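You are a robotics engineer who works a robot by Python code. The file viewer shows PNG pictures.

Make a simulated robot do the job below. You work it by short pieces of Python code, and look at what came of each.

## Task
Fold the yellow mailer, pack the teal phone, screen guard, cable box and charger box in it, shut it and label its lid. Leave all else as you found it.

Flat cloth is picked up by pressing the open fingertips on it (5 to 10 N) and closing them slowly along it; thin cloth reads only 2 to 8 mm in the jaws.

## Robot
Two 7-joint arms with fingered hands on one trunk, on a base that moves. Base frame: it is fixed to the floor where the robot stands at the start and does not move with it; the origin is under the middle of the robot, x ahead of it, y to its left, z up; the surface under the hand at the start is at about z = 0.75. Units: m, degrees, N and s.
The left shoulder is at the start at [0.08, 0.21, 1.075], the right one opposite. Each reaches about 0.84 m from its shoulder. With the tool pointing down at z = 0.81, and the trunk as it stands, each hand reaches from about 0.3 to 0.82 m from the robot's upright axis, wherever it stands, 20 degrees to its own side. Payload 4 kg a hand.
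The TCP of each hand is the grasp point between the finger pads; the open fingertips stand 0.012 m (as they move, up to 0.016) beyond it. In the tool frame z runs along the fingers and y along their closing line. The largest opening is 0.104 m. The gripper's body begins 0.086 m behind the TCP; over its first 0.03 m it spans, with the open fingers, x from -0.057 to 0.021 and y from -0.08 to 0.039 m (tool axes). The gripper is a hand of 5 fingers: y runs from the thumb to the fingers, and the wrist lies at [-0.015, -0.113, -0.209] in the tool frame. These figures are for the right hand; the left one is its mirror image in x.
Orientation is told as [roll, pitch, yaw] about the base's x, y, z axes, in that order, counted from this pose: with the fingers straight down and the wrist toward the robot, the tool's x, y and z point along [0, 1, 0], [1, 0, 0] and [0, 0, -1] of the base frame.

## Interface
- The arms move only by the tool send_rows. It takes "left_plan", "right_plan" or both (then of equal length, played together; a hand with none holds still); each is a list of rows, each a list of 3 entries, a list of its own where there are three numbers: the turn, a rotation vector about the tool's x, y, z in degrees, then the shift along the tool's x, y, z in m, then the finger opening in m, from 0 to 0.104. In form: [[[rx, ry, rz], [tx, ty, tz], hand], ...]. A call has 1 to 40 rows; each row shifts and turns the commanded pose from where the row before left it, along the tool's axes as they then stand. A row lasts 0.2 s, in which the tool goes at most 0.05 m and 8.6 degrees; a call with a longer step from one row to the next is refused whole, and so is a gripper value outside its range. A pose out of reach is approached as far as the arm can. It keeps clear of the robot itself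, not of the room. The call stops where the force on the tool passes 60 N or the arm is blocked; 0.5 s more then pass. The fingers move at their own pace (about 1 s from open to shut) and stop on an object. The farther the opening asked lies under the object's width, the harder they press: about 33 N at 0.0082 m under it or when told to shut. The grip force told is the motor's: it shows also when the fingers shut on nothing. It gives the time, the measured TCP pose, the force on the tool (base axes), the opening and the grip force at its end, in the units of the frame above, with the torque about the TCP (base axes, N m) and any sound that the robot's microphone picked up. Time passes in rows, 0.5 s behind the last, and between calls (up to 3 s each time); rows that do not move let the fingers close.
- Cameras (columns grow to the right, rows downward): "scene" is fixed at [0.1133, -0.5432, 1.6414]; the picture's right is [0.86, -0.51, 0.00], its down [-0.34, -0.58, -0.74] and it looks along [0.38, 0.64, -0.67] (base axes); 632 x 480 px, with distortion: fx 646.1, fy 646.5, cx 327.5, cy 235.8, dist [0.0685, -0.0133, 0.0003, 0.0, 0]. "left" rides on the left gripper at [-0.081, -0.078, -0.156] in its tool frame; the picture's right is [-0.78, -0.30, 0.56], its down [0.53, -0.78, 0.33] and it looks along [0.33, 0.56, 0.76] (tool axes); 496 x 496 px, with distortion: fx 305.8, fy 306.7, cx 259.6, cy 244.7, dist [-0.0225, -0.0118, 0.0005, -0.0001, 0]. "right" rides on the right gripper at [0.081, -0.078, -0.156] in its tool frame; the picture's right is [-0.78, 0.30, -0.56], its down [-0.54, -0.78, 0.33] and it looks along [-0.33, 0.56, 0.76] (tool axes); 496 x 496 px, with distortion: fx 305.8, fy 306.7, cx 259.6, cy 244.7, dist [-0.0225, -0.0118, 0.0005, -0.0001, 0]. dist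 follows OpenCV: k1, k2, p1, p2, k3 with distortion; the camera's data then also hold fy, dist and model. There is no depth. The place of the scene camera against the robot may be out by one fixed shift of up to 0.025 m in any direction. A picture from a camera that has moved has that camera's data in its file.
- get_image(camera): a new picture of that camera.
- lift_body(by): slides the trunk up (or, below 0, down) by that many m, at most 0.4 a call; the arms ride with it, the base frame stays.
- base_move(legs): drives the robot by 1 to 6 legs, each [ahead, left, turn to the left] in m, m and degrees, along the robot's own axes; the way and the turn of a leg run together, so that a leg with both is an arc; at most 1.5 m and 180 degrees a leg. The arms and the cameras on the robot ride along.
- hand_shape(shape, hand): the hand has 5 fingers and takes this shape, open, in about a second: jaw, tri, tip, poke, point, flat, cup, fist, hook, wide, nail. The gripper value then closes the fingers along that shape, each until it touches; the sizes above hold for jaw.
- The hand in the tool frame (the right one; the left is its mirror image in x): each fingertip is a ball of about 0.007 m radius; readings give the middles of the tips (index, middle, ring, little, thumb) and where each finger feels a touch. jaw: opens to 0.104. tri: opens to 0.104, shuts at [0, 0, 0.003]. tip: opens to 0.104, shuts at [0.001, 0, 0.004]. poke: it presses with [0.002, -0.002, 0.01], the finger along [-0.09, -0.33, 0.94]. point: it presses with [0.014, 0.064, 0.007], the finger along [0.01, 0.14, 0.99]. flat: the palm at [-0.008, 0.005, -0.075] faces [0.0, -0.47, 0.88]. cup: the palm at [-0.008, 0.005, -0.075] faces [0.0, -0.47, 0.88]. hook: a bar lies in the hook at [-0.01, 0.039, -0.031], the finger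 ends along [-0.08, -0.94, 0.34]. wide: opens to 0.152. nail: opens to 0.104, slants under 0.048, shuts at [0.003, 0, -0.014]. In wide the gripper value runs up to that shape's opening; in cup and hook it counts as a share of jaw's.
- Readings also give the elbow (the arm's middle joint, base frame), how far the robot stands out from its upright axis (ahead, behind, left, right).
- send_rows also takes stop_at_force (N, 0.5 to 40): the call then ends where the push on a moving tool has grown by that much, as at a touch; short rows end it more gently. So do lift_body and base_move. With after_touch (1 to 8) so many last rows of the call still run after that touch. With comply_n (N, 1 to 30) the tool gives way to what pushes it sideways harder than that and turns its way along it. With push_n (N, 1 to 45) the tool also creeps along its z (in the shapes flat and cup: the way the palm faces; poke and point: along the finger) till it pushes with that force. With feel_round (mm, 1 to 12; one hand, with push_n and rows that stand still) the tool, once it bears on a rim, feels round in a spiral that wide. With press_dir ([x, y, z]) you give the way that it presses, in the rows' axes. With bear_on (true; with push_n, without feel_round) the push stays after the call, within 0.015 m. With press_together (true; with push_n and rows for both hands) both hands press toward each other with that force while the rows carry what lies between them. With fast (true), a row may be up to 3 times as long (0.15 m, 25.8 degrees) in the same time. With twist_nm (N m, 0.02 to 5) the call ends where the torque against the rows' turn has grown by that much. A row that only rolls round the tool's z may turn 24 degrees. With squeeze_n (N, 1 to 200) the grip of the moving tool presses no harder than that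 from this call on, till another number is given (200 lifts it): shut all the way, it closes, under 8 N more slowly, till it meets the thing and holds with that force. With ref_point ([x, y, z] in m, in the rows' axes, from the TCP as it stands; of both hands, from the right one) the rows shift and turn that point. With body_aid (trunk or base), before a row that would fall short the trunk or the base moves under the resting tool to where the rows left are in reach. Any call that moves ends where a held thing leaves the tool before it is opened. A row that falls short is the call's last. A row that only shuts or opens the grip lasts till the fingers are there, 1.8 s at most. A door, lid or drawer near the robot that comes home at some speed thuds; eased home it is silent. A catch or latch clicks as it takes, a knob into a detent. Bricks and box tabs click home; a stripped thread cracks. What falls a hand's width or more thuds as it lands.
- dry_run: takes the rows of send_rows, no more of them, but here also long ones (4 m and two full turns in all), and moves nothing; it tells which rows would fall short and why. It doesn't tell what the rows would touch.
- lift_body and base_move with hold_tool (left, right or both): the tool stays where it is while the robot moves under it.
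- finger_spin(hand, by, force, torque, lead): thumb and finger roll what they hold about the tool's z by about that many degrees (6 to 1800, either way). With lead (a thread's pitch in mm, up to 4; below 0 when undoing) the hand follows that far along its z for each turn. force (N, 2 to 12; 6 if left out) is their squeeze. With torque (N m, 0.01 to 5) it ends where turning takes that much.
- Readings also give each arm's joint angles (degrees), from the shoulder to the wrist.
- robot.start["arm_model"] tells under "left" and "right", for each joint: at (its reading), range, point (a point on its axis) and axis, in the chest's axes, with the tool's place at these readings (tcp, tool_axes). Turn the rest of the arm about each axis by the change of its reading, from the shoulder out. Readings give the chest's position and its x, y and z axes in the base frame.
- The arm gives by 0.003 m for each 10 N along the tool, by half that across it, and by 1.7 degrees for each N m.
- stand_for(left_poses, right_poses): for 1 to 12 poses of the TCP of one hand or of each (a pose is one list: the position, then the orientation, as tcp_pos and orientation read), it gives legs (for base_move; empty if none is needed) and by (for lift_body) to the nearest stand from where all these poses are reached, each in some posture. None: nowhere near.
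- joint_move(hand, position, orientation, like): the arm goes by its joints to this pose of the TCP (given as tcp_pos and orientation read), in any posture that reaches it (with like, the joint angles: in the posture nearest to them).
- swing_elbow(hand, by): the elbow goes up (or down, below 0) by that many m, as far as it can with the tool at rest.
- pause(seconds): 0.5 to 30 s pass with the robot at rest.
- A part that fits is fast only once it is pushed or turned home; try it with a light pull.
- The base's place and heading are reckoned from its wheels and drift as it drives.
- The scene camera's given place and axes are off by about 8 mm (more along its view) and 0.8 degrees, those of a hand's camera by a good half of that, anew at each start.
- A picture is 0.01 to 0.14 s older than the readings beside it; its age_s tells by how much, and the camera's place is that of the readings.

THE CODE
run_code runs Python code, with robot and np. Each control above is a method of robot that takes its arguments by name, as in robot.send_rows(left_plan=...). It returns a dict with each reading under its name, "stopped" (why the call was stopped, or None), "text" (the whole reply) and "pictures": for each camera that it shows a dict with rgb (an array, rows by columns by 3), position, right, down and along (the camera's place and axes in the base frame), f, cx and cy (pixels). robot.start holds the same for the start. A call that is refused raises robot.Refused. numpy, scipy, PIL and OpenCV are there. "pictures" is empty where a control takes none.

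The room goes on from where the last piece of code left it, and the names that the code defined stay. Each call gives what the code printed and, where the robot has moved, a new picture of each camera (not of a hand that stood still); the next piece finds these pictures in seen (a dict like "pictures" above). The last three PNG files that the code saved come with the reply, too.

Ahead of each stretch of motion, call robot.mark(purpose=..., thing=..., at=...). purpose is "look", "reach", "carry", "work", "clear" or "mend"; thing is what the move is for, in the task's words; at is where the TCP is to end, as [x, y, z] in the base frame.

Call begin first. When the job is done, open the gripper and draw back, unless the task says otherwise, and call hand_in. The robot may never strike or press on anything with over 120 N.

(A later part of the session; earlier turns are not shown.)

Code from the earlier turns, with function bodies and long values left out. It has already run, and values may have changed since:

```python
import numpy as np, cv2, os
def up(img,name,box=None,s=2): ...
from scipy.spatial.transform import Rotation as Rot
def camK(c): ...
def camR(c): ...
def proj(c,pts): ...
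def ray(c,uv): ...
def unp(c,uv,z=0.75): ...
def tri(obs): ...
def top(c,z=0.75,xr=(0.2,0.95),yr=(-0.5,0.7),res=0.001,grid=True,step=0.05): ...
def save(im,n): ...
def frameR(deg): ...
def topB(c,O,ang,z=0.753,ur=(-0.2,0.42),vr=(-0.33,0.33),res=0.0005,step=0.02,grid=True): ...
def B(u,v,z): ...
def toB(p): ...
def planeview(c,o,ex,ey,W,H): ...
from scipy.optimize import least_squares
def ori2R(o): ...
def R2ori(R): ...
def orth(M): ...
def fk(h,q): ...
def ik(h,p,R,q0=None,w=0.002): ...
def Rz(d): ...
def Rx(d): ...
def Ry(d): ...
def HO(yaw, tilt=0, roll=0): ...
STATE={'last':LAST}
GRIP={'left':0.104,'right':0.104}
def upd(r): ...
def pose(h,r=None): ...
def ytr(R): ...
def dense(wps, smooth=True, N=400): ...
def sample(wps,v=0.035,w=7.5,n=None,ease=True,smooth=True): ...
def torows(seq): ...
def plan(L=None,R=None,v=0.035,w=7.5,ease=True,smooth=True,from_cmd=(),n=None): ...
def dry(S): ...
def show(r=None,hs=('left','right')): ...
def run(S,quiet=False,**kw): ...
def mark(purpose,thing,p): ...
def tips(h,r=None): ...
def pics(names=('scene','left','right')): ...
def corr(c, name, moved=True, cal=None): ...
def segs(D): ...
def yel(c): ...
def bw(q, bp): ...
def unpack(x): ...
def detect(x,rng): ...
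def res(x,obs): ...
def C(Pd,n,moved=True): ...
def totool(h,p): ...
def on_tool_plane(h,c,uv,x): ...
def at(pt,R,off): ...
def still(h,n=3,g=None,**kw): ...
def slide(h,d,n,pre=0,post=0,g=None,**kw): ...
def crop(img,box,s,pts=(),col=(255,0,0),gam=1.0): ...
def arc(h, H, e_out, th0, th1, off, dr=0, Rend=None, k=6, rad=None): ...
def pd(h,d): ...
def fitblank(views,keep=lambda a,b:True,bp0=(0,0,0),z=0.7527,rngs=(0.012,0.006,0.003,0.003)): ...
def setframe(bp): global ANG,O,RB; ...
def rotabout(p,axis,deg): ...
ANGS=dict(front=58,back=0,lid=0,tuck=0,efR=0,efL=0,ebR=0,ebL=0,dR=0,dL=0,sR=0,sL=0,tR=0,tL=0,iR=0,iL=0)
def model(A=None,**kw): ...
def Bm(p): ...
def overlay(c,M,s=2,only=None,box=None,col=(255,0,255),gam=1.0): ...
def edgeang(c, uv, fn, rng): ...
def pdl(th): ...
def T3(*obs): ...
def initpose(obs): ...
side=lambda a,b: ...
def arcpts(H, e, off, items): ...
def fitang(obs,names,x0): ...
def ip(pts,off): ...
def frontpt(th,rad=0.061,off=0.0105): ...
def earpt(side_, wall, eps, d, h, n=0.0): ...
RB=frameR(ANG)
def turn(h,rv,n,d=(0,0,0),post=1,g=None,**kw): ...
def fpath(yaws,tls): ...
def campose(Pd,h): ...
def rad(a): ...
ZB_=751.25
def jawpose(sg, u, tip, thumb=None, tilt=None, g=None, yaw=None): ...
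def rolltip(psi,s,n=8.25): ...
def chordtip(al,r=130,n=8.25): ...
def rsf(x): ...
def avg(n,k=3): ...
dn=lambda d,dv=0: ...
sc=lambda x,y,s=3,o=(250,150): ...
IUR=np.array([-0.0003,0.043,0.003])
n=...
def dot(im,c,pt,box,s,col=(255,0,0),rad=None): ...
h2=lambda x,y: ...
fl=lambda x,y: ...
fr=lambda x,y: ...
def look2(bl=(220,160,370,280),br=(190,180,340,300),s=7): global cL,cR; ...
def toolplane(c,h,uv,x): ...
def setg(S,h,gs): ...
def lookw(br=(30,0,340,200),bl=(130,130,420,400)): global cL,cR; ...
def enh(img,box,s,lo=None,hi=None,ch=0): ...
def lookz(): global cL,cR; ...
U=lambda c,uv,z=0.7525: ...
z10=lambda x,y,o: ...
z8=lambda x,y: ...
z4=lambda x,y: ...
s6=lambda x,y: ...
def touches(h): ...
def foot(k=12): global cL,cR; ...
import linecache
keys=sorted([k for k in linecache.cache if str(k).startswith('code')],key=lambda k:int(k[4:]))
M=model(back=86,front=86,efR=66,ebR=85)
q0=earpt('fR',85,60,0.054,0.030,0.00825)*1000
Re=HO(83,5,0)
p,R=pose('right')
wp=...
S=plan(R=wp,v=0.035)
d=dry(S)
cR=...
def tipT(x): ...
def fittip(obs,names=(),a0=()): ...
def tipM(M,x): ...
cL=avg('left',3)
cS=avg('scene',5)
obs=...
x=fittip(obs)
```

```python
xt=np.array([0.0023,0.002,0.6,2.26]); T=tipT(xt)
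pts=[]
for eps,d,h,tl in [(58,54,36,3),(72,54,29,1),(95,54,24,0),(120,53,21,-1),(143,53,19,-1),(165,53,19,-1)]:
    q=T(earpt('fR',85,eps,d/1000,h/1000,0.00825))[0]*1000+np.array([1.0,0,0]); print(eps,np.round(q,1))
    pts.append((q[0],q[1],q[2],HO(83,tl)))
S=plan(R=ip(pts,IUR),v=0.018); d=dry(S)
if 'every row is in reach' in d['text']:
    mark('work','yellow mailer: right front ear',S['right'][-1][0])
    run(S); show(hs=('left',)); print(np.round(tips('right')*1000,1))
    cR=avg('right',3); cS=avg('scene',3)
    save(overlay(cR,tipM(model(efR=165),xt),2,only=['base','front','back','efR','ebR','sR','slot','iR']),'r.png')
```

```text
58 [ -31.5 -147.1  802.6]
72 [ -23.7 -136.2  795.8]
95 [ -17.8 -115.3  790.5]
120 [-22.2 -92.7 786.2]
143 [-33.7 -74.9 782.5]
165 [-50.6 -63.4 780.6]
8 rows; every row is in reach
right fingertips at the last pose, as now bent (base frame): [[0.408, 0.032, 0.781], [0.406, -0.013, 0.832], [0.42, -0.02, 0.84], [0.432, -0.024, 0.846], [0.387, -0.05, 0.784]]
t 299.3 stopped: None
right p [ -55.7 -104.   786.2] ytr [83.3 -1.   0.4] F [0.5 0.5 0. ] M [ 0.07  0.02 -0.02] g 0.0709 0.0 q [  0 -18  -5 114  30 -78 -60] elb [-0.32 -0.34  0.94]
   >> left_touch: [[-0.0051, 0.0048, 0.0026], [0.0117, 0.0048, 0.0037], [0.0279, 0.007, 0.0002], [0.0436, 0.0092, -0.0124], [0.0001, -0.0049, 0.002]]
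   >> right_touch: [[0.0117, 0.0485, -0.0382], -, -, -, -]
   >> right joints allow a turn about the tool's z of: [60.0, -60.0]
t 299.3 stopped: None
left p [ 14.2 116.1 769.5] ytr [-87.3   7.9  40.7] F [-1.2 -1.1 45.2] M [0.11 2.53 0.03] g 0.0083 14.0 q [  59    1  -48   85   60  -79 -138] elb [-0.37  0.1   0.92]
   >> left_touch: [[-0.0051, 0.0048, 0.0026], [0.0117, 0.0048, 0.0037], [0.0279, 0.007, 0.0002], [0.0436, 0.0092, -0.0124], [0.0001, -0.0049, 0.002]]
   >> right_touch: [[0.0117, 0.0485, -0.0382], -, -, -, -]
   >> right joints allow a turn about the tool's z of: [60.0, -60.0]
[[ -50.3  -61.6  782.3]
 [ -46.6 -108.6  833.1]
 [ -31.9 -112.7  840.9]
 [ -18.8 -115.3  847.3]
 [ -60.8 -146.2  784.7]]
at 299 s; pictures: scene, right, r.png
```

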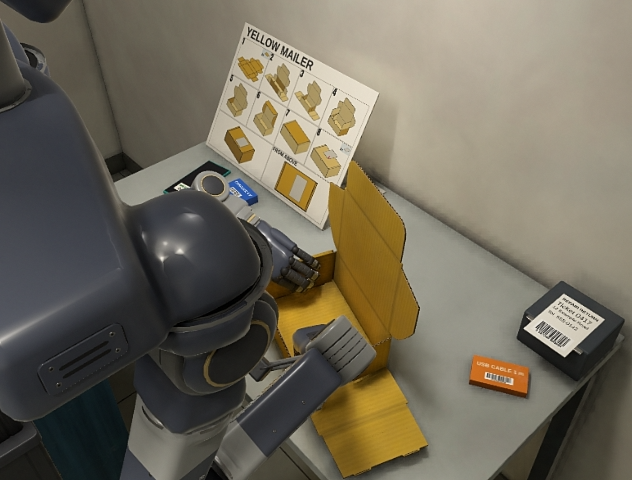

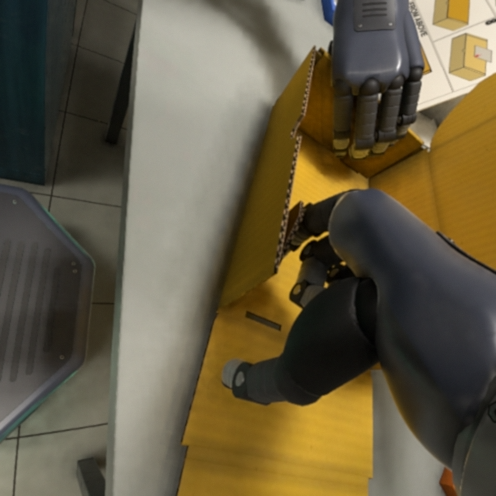

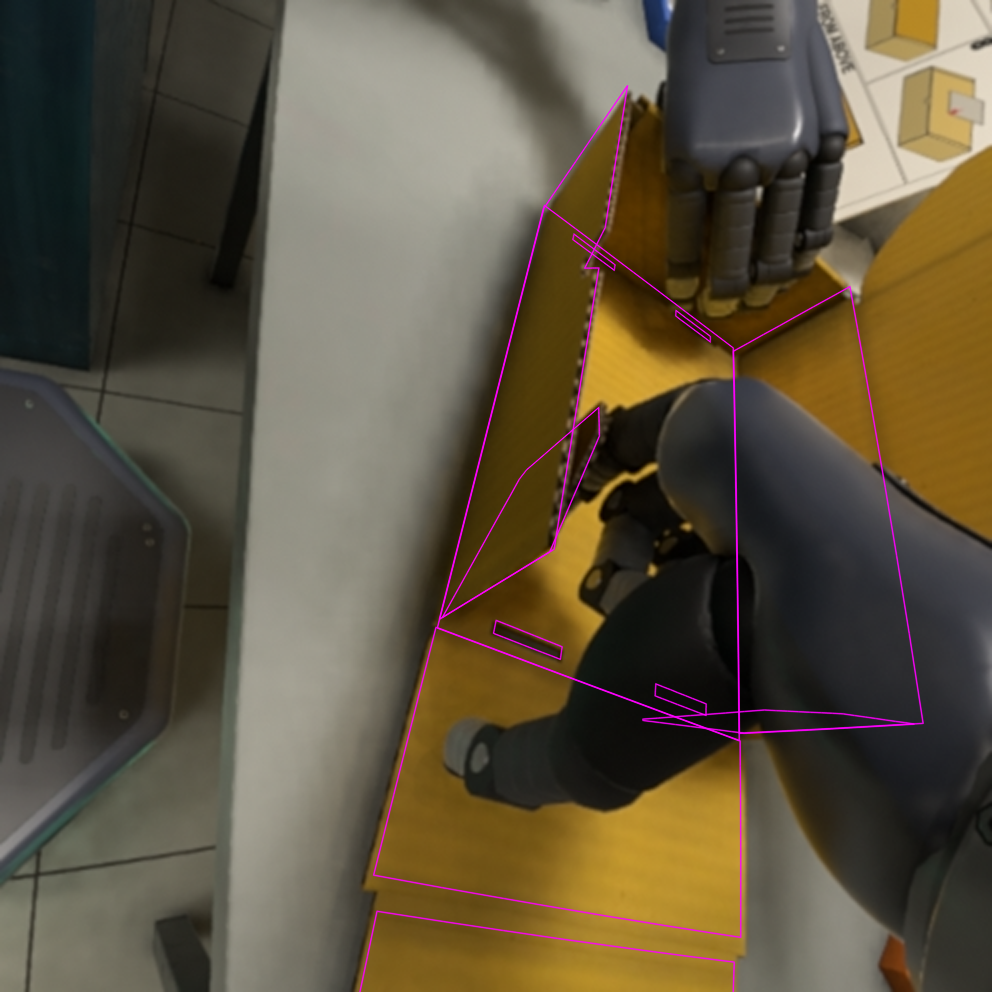

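```python
p,R=pose('right'); Rf=HO(88,8,0)
wp=[(p+[0.005,-0.001,0.035],R),(np.array([-0.042,-0.112,0.856]),R),(np.array([-0.030,-0.165,0.868]),HO(84,1)),(np.array([-0.018,-0.30,0.845]),HO(86,6)),(np.array([-0.012,-0.402,0.785]),Rf)]
S=plan(R=wp,v=0.04); d=dry(S)
if 'every row is in reach' in d['text']:
    mark('reach','yellow mailer: right side flap',wp[-1][0])
    run(S)
    r=upd(robot.hand_shape(shape='flat',hand='right')); GRIP['right']=0.104; show()
    print(r['right_fingertips']); print(np.round(tips('right')*1000,1))
    cR=avg('right',3); cS=avg('scene',3)
    save(overlay(cR,tipM(model(efR=88),xt),2,only=['base','front','back','efR','ebR','sR','slot','iR']),'r.png')
    save(overlay(cS,tipM(model(efR=88),xt),4,box=(280,250,470,480),only=['base','front','back','efR','ebR','sR','slot','iR']),'s.png')
```

```text
11 rows; every row is in reach
right fingertips at the last pose, as now bent (base frame): [[0.407, -0.268, 0.788], [0.406, -0.321, 0.831], [0.421, -0.328, 0.839], [0.433, -0.332, 0.844], [0.392, -0.351, 0.777]]
t 302.5 stopped: None
right p [ -14.4 -406.1  787.5] ytr [88.1  8.  -0.3] F [-0.5  0.4 -0.2] M [ 0.   -0.03 -0.03] g 0.0709 0.1 q [ -52  -36   88   87   79  -99 -105] elb [-0.29 -0.46  0.98]
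   >> left_touch: [[-0.0055, 0.0038, 0.0031], [0.0126, 0.0045, 0.0034], [0.0279, 0.0073, 0.0], [0.0422, 0.0089, -0.0118], [0.0003, -0.0053, 0.002]]
   >> right joints allow a turn about the tool's z of: [90.0, -120.0]
t 303.4 stopped: None
left p [ 14.3 116.2 769.3] ytr [-87.3   7.8  40.7] F [-1.1 -0.2 44. ] M [0.2  2.45 0.04] g 0.0083 14.2 q [  59    1  -48   85   60  -79 -138] elb [-0.38  0.09  0.93]
right p [ -14.5 -405.7  787.6] ytr [88.1  8.1 -0.3] F [ 0.3  0.  -0.1] M [ 0.03 -0.02  0.03] g 0.0962 0.1 q [ -52  -36   88   87   79  -99 -105] elb [-0.29 -0.46  0.98]
   >> left_touch: [[-0.0052, 0.0033, 0.0033], [0.0117, 0.006, 0.0028], [0.0285, 0.0072, -0.0004], [0.0433, 0.0095, -0.012], [-0.0001, -0.005, 0.0016]]
[[0.0108, 0.0942, -0.0229], [-0.0106, 0.1, -0.014], [-0.0322, 0.0895, -0.016], [-0.055, 0.0697, -0.0292], [0.0469, 0.0528, -0.0461]]
[[-2.240e+01 -3.153e+02  8.235e+02]
 [-7.000e-01 -3.091e+02  8.156e+02]
 [ 2.050e+01 -3.205e+02  8.162e+02]
 [ 4.250e+01 -3.427e+02  8.266e+02]
 [-6.010e+01 -3.583e+02  8.404e+02]]
at 303 s; pictures: scene, right, r.png, s.png
```

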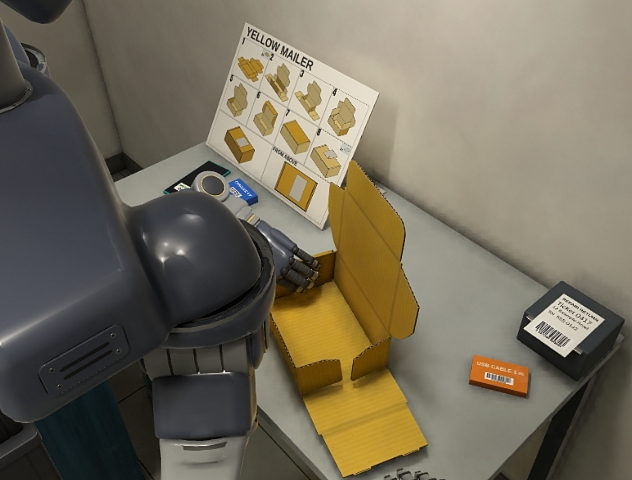

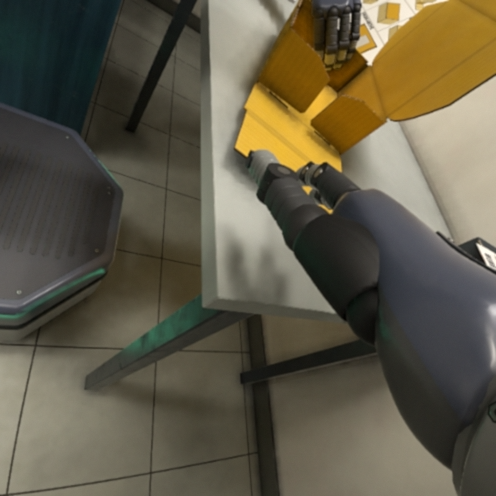

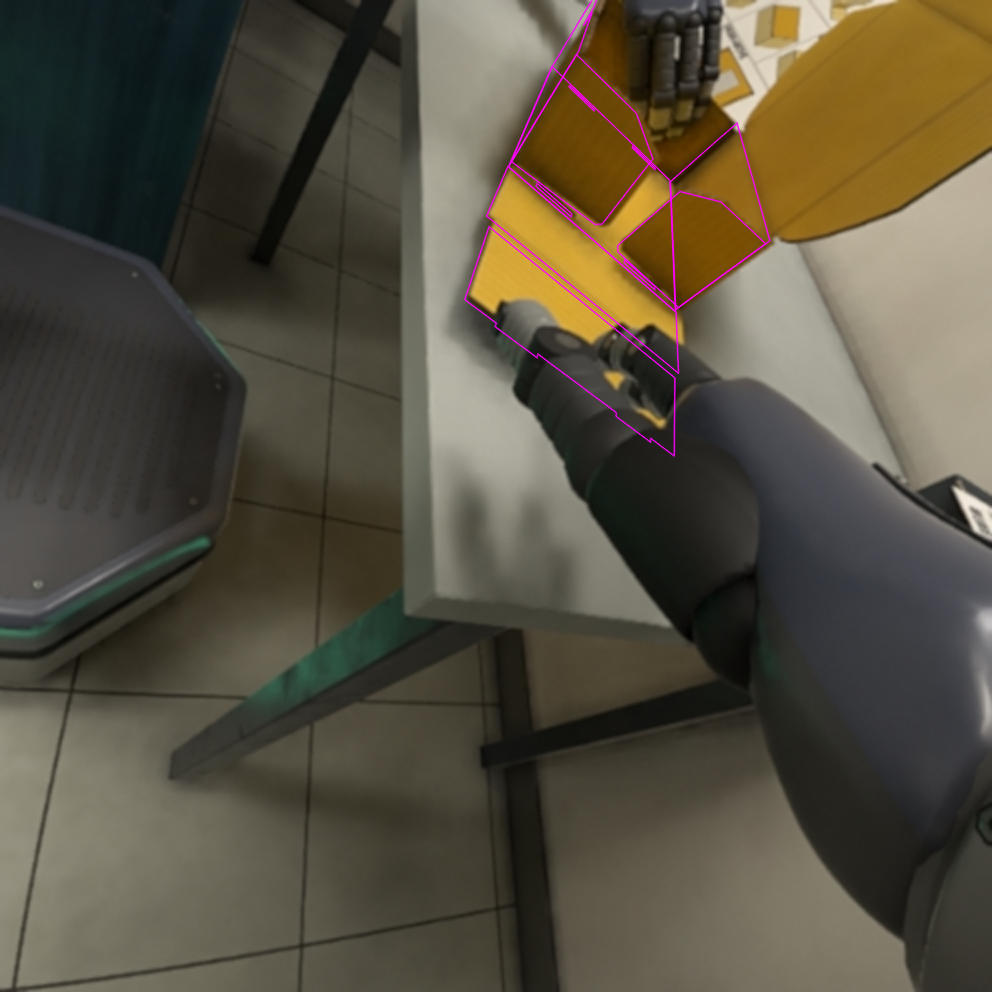

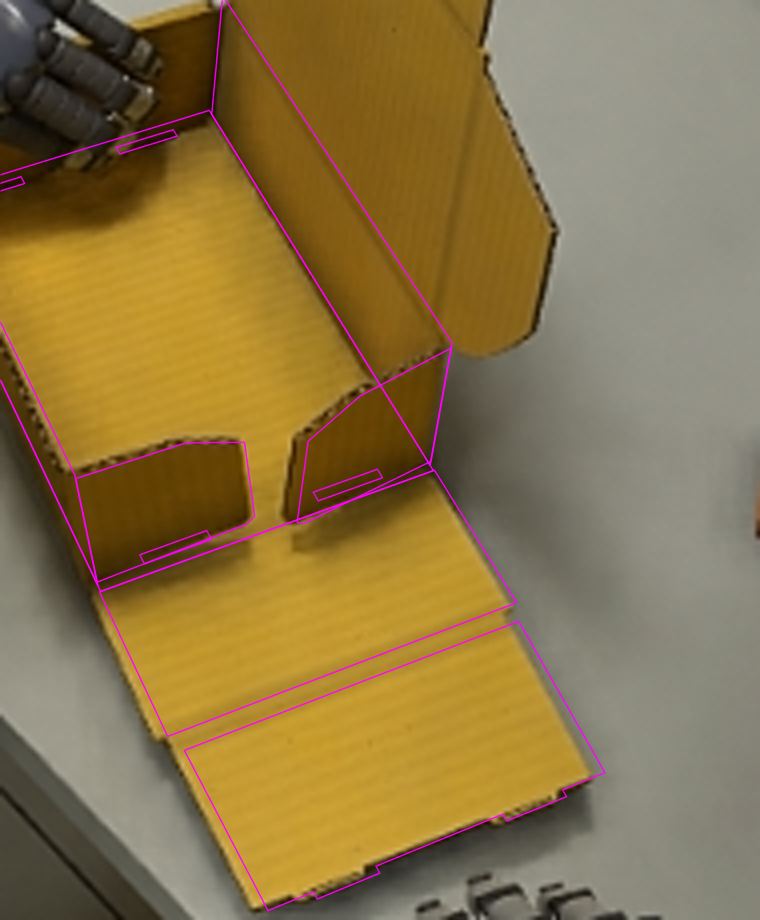

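```python
MF=np.array([-0.0106,0.1,-0.014]); PV=np.array([0,0.121,0.75])
def tipL(deg):
    p,R=pose('left'); Rt=Rot.from_euler('x',-deg,degrees=True).as_matrix(); return (PV+Rt@(p-PV),Rt@R)
Rf=HO(88,8,0)
S=plan(L=[tipL(3.5)],R=ip([(0,-300,785,Rf),(0,-288,763.5,Rf)],MF),v=0.02)
d=dry(S)
if 'every row is in reach' in d['text']:
    mark('reach','yellow mailer: right side flap',S['right'][-1][0])
    run(S); print(np.round(tips('right')*1000,1))
    cR=avg('right',3); cS=avg('scene',3)
    x2=np.array([0.0015,0.002,0.3,5.8])
    save(overlay(cR,tipM(model(efR=88),x2),3,box=(150,0,496,300),only=['base','front','back','efR','ebR','sR','slot','iR']),'r.png')
    save(overlay(cS,tipM(model(efR=88),x2),4,box=(280,250,470,480),only=['base','front','back','efR','ebR','sR','slot','iR']),'s.png')
```

```text
4 rows; every row is in reach
left fingertips at the last pose, as now bent (base frame): [[0.5, 0.194, 0.75], [0.511, 0.193, 0.761], [0.521, 0.193, 0.775], [0.524, 0.194, 0.794], [0.505, 0.212, 0.751]]
right fingertips at the last pose, as now bent (base frame): [[0.407, -0.198, 0.768], [0.43, -0.195, 0.759], [0.449, -0.209, 0.761], [0.468, -0.234, 0.771], [0.364, -0.235, 0.786]]
t 304.7 stopped: None
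left p [ 14.1 116.7 769.3] ytr [-87.4  11.   40.6] F [-2.6  1.1 41.3] M [ 0.2   2.28 -0.05] g 0.0079 13.0 q [  59    3  -48   82   64  -80 -138] elb [-0.37  0.1   0.92]
right p [ -13.3 -386.2  732.8] ytr [88.1  8.1 -0.3] F [ 0.8 -0.5 -0.2] M [ 0.01 -0.01  0.02] g 0.0962 0.0 q [ -52  -32   83   80   75  -92 -110] elb [-0.29 -0.44  0.97]
   >> left_touch: [[-0.0048, 0.0042, 0.0031], [0.0125, 0.0054, 0.0032], [0.0286, 0.0075, -0.0002], [0.0428, 0.0082, -0.0118], [0.0013, -0.0051, 0.0021]]
   >> left joints allow a turn about the tool's z of: [210.0, -170.0]
   >> right joints allow a turn about the tool's z of: [90.0, -130.0]
[[ -22.1 -294.4  770. ]
 [   0.8 -284.4  767.5]
 [  22.5 -295.1  768.7]
 [  44.1 -319.   779.4]
 [ -53.1 -334.9  787.2]]
at 305 s; pictures: scene, right, left, r.png, s.png
```

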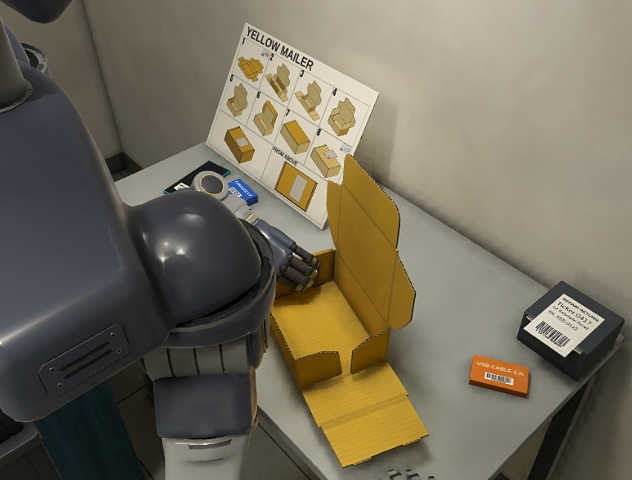

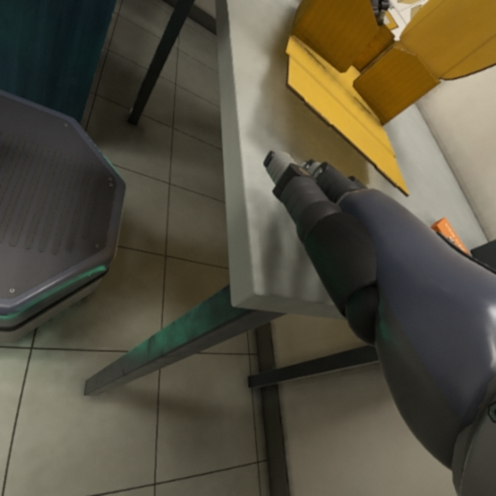

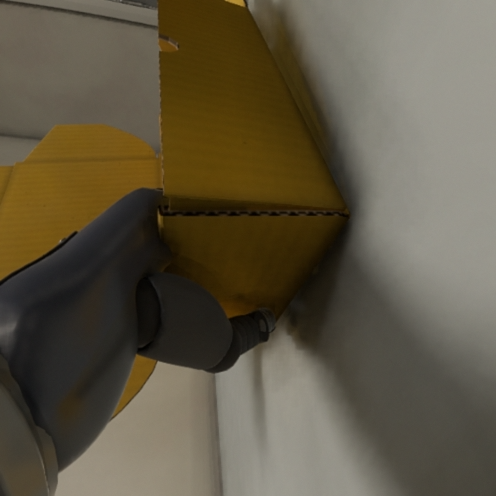

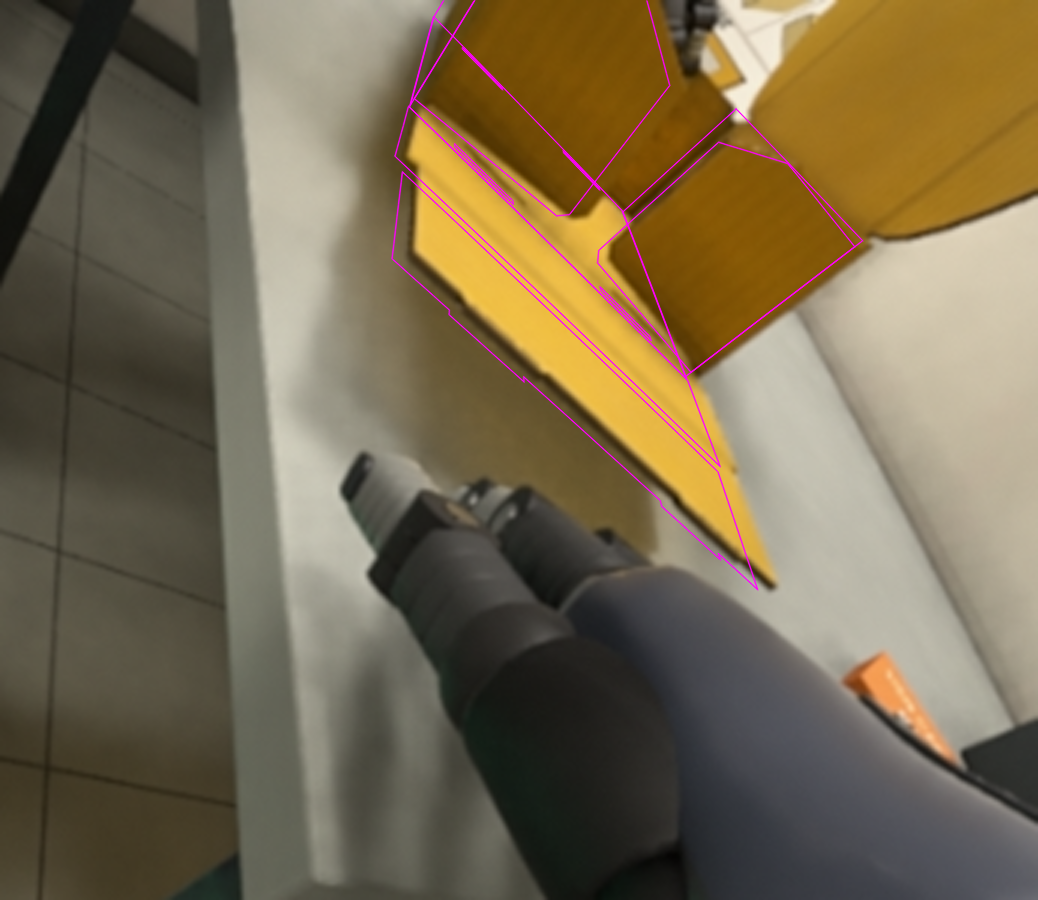

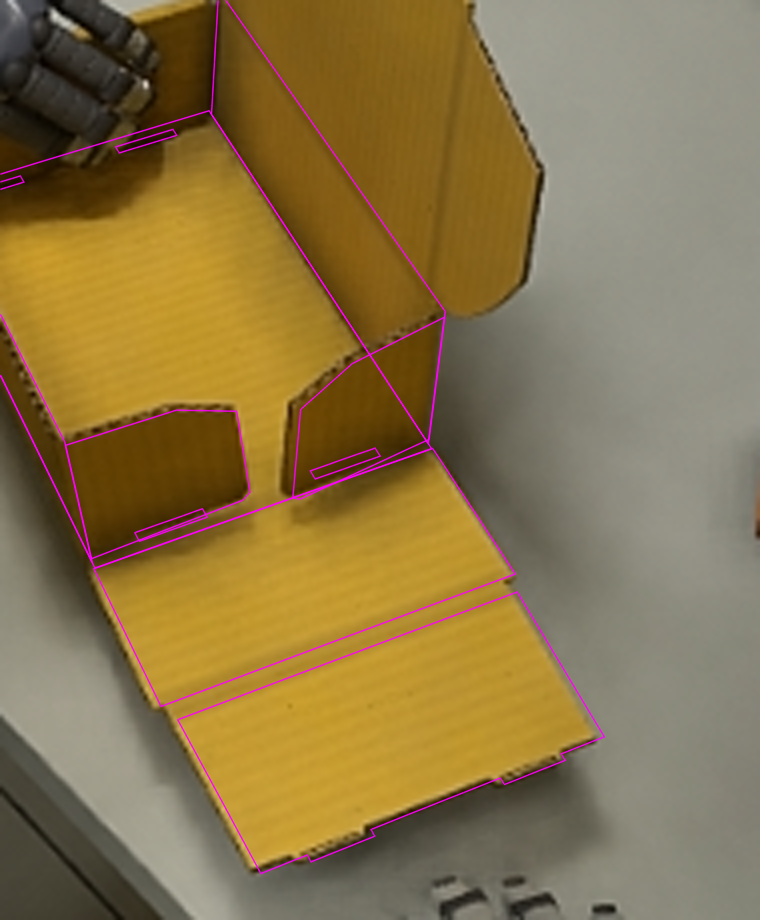

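```python
MF=np.array(STATE['last']['right_fingertips'][1]); print(MF)
def fp(tip,tl,u=0.0,yaw=89): return (u,-(118-tip[0]),ZB_+tip[1],HO(yaw,tl))
pR,RR=pose('right'); pL,RL=pose('left')
w1=ip([fp((-121,17),8)],MF)
w2=ip([fp(chordtip(15,124),9),fp(chordtip(26,125),13)],MF)
w3=ip([fp(chordtip(38,126),19),fp(chordtip(50,127),24),fp(chordtip(61,128),28,u=-2,yaw=90)],MF)
g=GRIP['right']
sR=sample([(pR,RR,g)]+[(a,b,g) for a,b in w1+w2+w3],0.018,5)
n=len(sR)-1; print(n)
# left: rest while the right slides under, then back to flat
fr_=np.clip((np.arange(n+1)-2.5)/3.5,0,1)
sL=[tipL(-6.6*f)+(0.0,) for f in fr_]
S={'left':sL,'right':sR}
for p_,R_,g_ in sR: print(np.round((p_+R_@MF)*1000,1))
d=dry(S)
if 'every row is in reach' in d['text']:
    mark('work','yellow mailer: right side flap',S['right'][-1][0])
    run(S); print(np.round(tips('right')*1000,1))
    cR=avg('right',3); cS=avg('scene',3); cL=avg('left',2)
    M=model(efR=88,sR=60,tR=2,iR=2)
    save(overlay(cR,M,2,only=['base','front','back','sR','tR','iR']),'r.png')
    save(overlay(cS,M,4,box=(270,250,470,480),only=['base','front','back','efR','ebR','sR','slot','iR']),'s.png')
```

```text
[-0.0108  0.1061 -0.0199]
Traceback (most recent call last):
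  File "code170", line 9, in <module>
    n=len(sR)-1; print(n)
      ~~~^^^^
TypeError: object of type 'int' has no len()
at 305 s; pictures: none, as the robot has not moved
```

```python
lst=[(pR,RR,g)]+[(a,b,g) for a,b in w1+w2+w3]
n=sample(lst,0.018,5); sR=sample(lst,0.018,5,n); print(n)
fr_=np.clip((np.arange(n+1)-2.5)/3.5,0,1)
sL=[tipL(-6.6*f)+(0.0,) for f in fr_]
S={'left':sL,'right':sR}
for p_,R_,g_ in sR: print(np.round((p_+R_@MF)*1000,1))
d=dry(S)
if 'every row is in reach' in d['text']:
    mark('work','yellow mailer: right side flap',S['right'][-1][0])
    run(S); print(np.round(tips('right')*1000,1))
    cR=avg('right',3); cS=avg('scene',3); cL=avg('left',2)
    M=model(efR=88,sR=60,tR=2,iR=2)
    save(overlay(cR,M,2,only=['base','front','back','sR','tR','iR']),'r.png')
    save(overlay(cS,M,4,box=(270,250,470,480),only=['base','front','back','efR','ebR','sR','slot','iR']),'s.png')
```

```text
9
[   0.8 -284.4  767.5]
[   0.8 -275.5  767.5]
[ 7.000e-01 -2.577e+02  7.675e+02]
[ 2.000e-01 -2.399e+02  7.680e+02]
[  -0.  -237.4  789.7]
[   0.  -229.1  810.2]
[   0.  -218.8  827.6]
[   0. -207.  842.]
[  -1.2 -194.   853.9]
[  -2.  -187.3  859.2]
9 rows; every row is in reach
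left fingertips at the last pose, as now bent (base frame): [[0.499, 0.193, 0.748], [0.511, 0.19, 0.76], [0.521, 0.188, 0.774], [0.523, 0.188, 0.793], [0.505, 0.21, 0.752]]
right fingertips at the last pose, as now bent (base frame): [[0.419, -0.1, 0.857], [0.443, -0.093, 0.858], [0.463, -0.105, 0.856], [0.482, -0.134, 0.858], [0.384, -0.141, 0.86]]
t 306.9 stopped: None
left p [ 14.3 117.8 768.7] ytr [-87.9   4.8  43.2] F [-2.2  6.1 35.4] M [-0.18  1.25 -0.27] g 0.0079 13.6 q [  59   -1  -47   86   57  -79 -142] elb [-0.38  0.08  0.93]
right p [ -10.4 -265.3  792. ] ytr [89.7 27.7  0.3] F [-0.2 -1.6 -0.5] M [-0.03  0.03 -0.01] g 0.0962 0.1 q [ -44  -23   76   87   85  -99 -104] elb [-0.29 -0.4   0.95]
   >> left_touch: [[-0.0061, 0.0072, 0.0075], [0.0109, 0.0043, 0.0029], -, -, [0.0006, -0.006, 0.0019]]
   >> right_touch: [-, [-0.0071, 0.1122, -0.016], -, -, -]
   >> left joints allow a turn about the tool's z of: [210.0, -180.0]
   >> right joints allow a turn about the tool's z of: [100.0, -120.0]
[[-2.170e+01 -1.916e+02  8.578e+02]
 [-5.000e-01 -1.816e+02  8.561e+02]
 [ 2.300e+01 -1.906e+02  8.583e+02]
 [ 4.530e+01 -2.159e+02  8.586e+02]
 [-5.200e+01 -2.372e+02  8.595e+02]]
at 307 s; pictures: scene, right, left, r.png, s.png
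```

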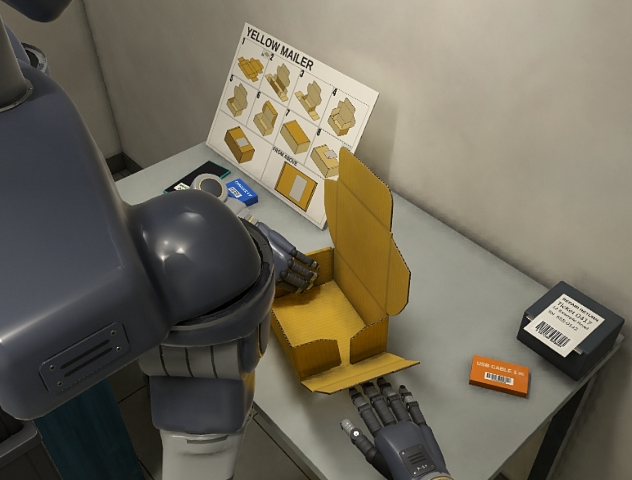

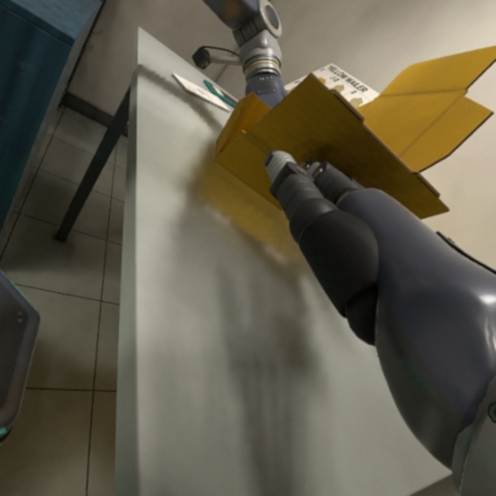

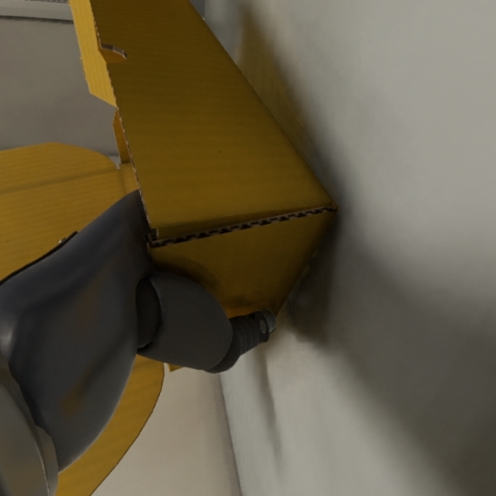

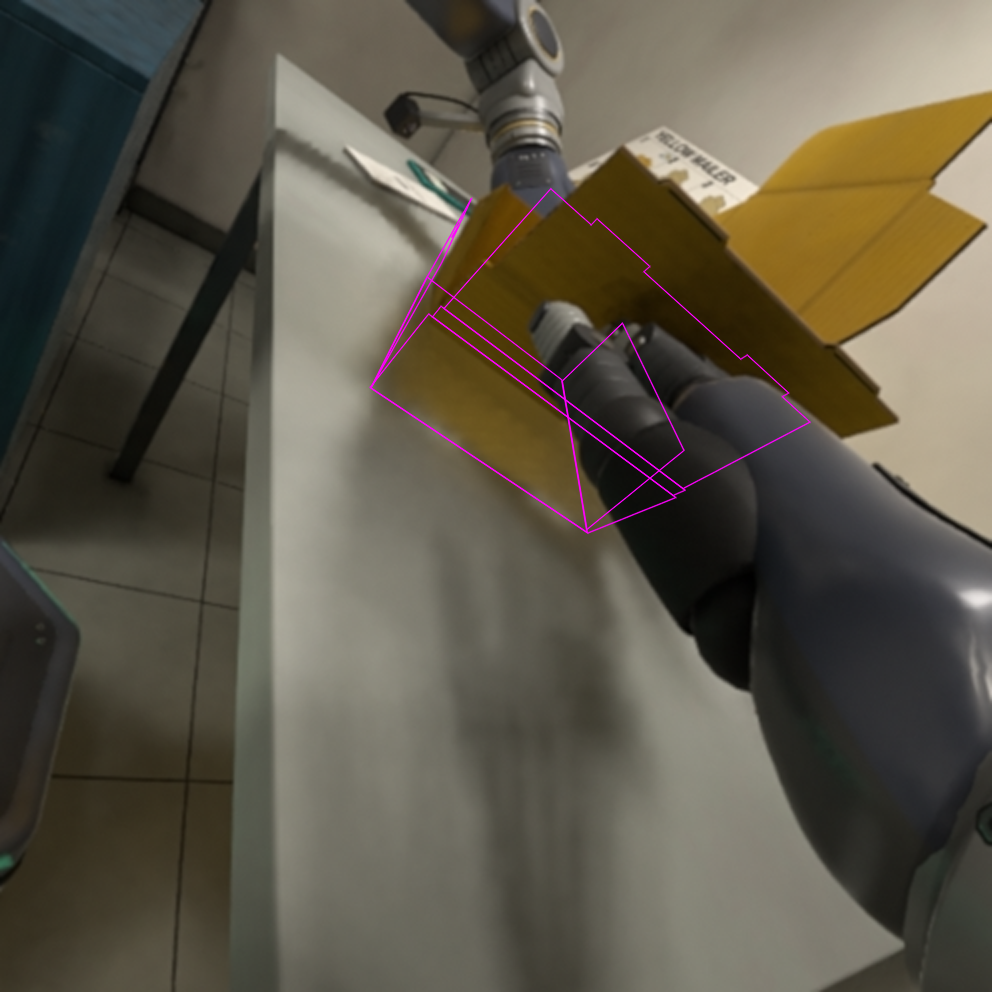

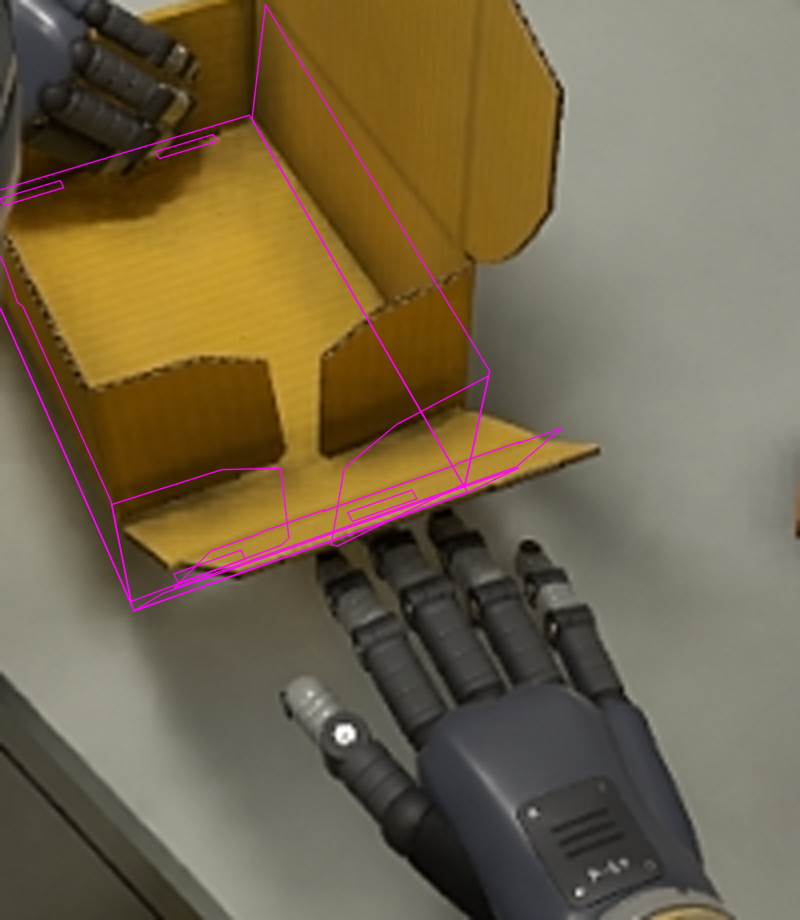

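```python
s4=lambda x,y:(x/4+270-0.37,y/4+250-0.37)
obs=[(cS,'front',6,s4(92,390)),(cS,'back',3,s4(472,262)),(cS,'sR',1,s4(465,408)),(cS,'sR',0,s4(120,522)),(cS,'iR',2,s4(600,448)),(cS,'base',2,s4(250,118)),(cR,'iR',2,h2(897,421)),(cR,'iR',11,h2(622,146))]
x=fittip(obs,['sR','iR'],[35,2])
S=plan(L=[tipL(-13)+(0.0,)],v=0.02,w=3.5); d=dry(S)
if 'every row is in reach' in d['text']:
    mark('mend','yellow mailer: lay it flat',S['left'][-1][0])
    run(S); show(hs=('right',)); touches('left')
    cR=avg('right',3); cS=avg('scene',3); cL=avg('left',2)
    M=model(efR=88,sR=60,tR=2,iR=2)
    save(overlay(cR,M,2,only=['base','front','back','sR','tR','iR']),'r.png')
    save(overlay(cS,M,4,box=(270,250,470,480),only=['base','front','back','efR','ebR','sR','slot','iR']),'s.png')
```

```text
shift [-0.   0.3] yaw,tip [ 1.12 11.57] {'sR': np.float64(33.7), 'iR': np.float64(-0.0)} [ 0.4 -0.4  0.8 -1.7  1.7 -0.5  2.6  2.   3.6 -0.6 -2.  -1.5 -0.1 -0.7
 -2.3 -1. ]
5 rows; every row is in reach
left fingertips at the last pose, as now bent (base frame): [[0.499, 0.189, 0.745], [0.509, 0.186, 0.757], [0.518, 0.181, 0.77], [0.521, 0.176, 0.788], [0.504, 0.208, 0.753]]
t 308.3 stopped: None
left p [ 14.3 113.  768.2] ytr [-88.1  -7.7  43.9] F [-5.2  5.9 37.8] M [-0.48  1.23 -0.32] g 0.008 14.0 q [  56   -6  -48   93   43  -74 -142] elb [-0.38  0.06  0.93]
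   >> left_touch: [[-0.0075, 0.0057, 0.0074], [0.0112, 0.0029, 0.0029], -, -, [0.0013, -0.0061, 0.0016]]
   >> right_touch: [-, [-0.0068, 0.116, -0.0198], -, -, -]
   >> left joints allow a turn about the tool's z of: [210.0, -180.0]
t 308.3 stopped: None
right p [ -10.7 -265.4  792.1] ytr [89.7 27.7  0.2] F [-0.3  0.1 -0.8] M [ 0.04  0.03 -0.06] g 0.0962 0.2 q [ -44  -23   76   87   85  -99 -104] elb [-0.29 -0.4   0.95]
   >> left_touch: [[-0.0075, 0.0057, 0.0074], [0.0112, 0.0029, 0.0029], -, -, [0.0013, -0.0061, 0.0016]]
   >> right_touch: [-, [-0.0068, 0.116, -0.0198], -, -, -]
   >> left joints allow a turn about the tool's z of: [210.0, -180.0]
touch [[14.1, 108.7, 757.0], [24.5, 109.7, 773.4], None, None, [16.1, 119.1, 768.8]]
at 308 s; pictures: scene, left, r.png, s.png
```

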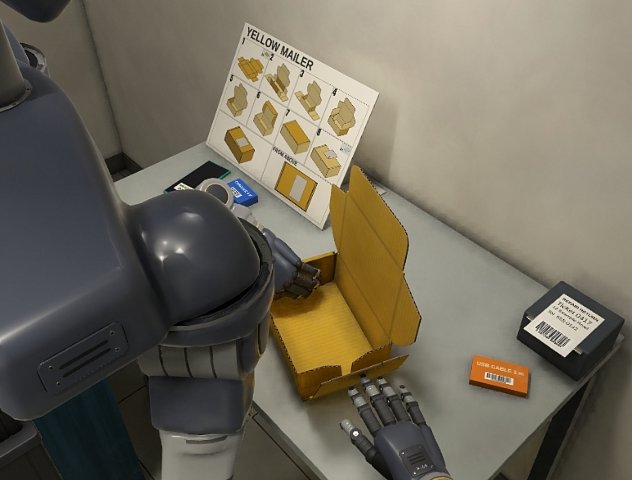

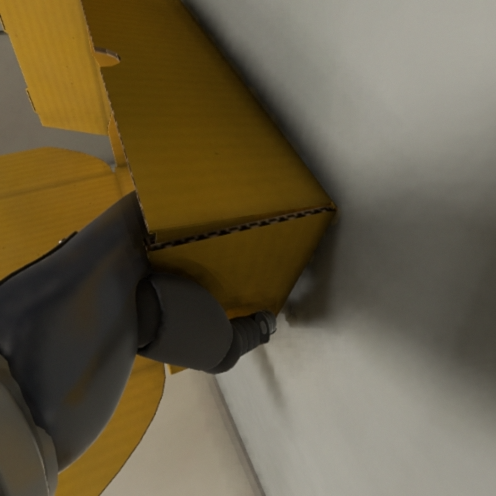

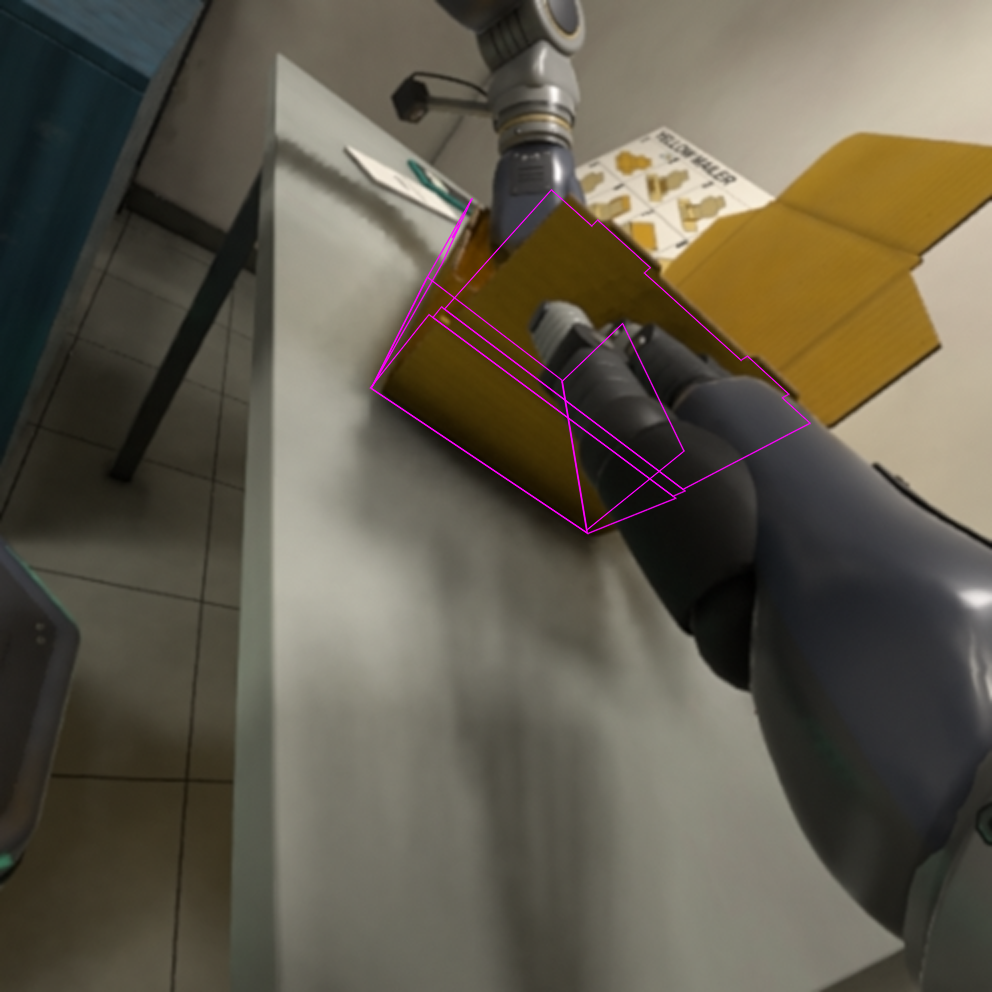

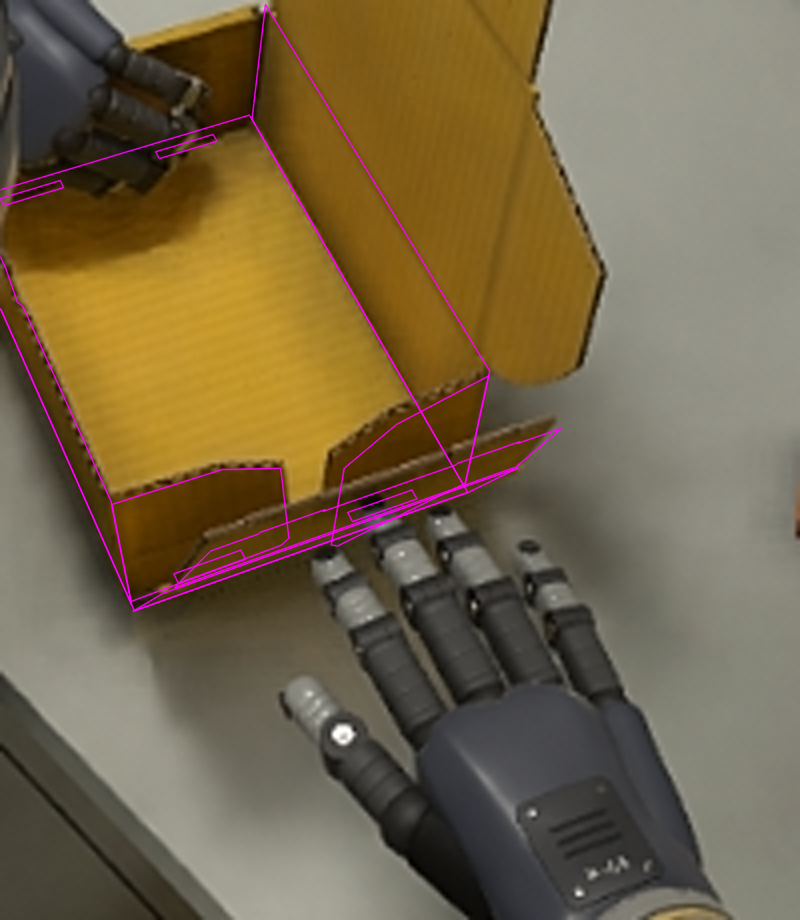

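```python
obs=[(cS,'front',6,s4(112,497)),(cS,'back',3,s4(488,371)),(cS,'base',2,s4(250,118)),(cS,'sR',0,s4(137,603)),(cS,'iR',2,s4(555,421)),(cR,'sR',0,h2(381,388)),(cR,'sR',1,h2(592,532)),(cR,'iR',11,h2(568,197)),(cR,'iR',2,h2(828,428))]
x=fittip(obs,['sR','iR'],[60,2])
if abs(x[3])<1.0:
    setframe(np.r_[RB[:2,:2]@x[:2],np.radians(x[2])])
mark('work','yellow mailer: right side flap',pose('right')[0])
r=upd(robot.hand_shape(shape='jaw',hand='right')); GRIP['right']=0.104; show(); print(np.round(tips('right')*1000,1))
cR=avg('right',3); cS=avg('scene',3)
M=model(efR=88,ebR=88,sR=47,tR=2,iR=2)
save(overlay(cR,M,2,only=['base','front','back','sR','tR','iR']),'r.png')
save(overlay(cS,M,4,box=(270,250,470,480),only=['base','front','back','efR','ebR','sR','slot','iR']),'s.png')
```

```text
shift [ 1.5 -1.2] yaw,tip [0.91 0.78] {'sR': np.float64(60.5), 'iR': np.float64(0.0)} [ 1.8 -0.3  1.8 -2.6 -0.5 -0.9  1.2  1.1  4.9  0.5 -1.8 -0.   1.3 -0.1
 -0.8 -1.6 -2.8 -0.8]
frame [0.46947511 0.08753301] -6.976055685554928
t 309.2 stopped: None
left p [ 14.6 114.  768.2] ytr [-89.   -7.7  43.9] F [-5.3  5.9 38. ] M [-0.43  1.24 -0.28] g 0.008 13.7 q [  56   -6  -48   93   43  -74 -142] elb [-0.38  0.07  0.93]
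right p [ -16.6 -263.8  792.1] ytr [88.8 27.7  0.2] F [-0.9 -0.6  0.6] M [-0.    0.02  0.  ] g 0.0972 0.0 q [ -44  -23   76   87   85  -99 -104] elb [-0.3  -0.39  0.95]
   >> left_touch: [[-0.0071, 0.0059, 0.0078], [0.0115, 0.0028, 0.0025], -, -, [0.0007, -0.0066, 0.0027]]
   >> right_touch: [-, [-0.0102, 0.0713, -0.0363], -, -, -]
[[ -21.4 -209.3  817.6]
 [  -5.  -206.   817.9]
 [  12.8 -208.4  822.2]
 [  28.7 -221.5  838.7]
 [ -25.  -309.6  762.9]]
at 309 s; pictures: scene, right, r.png, s.png
```

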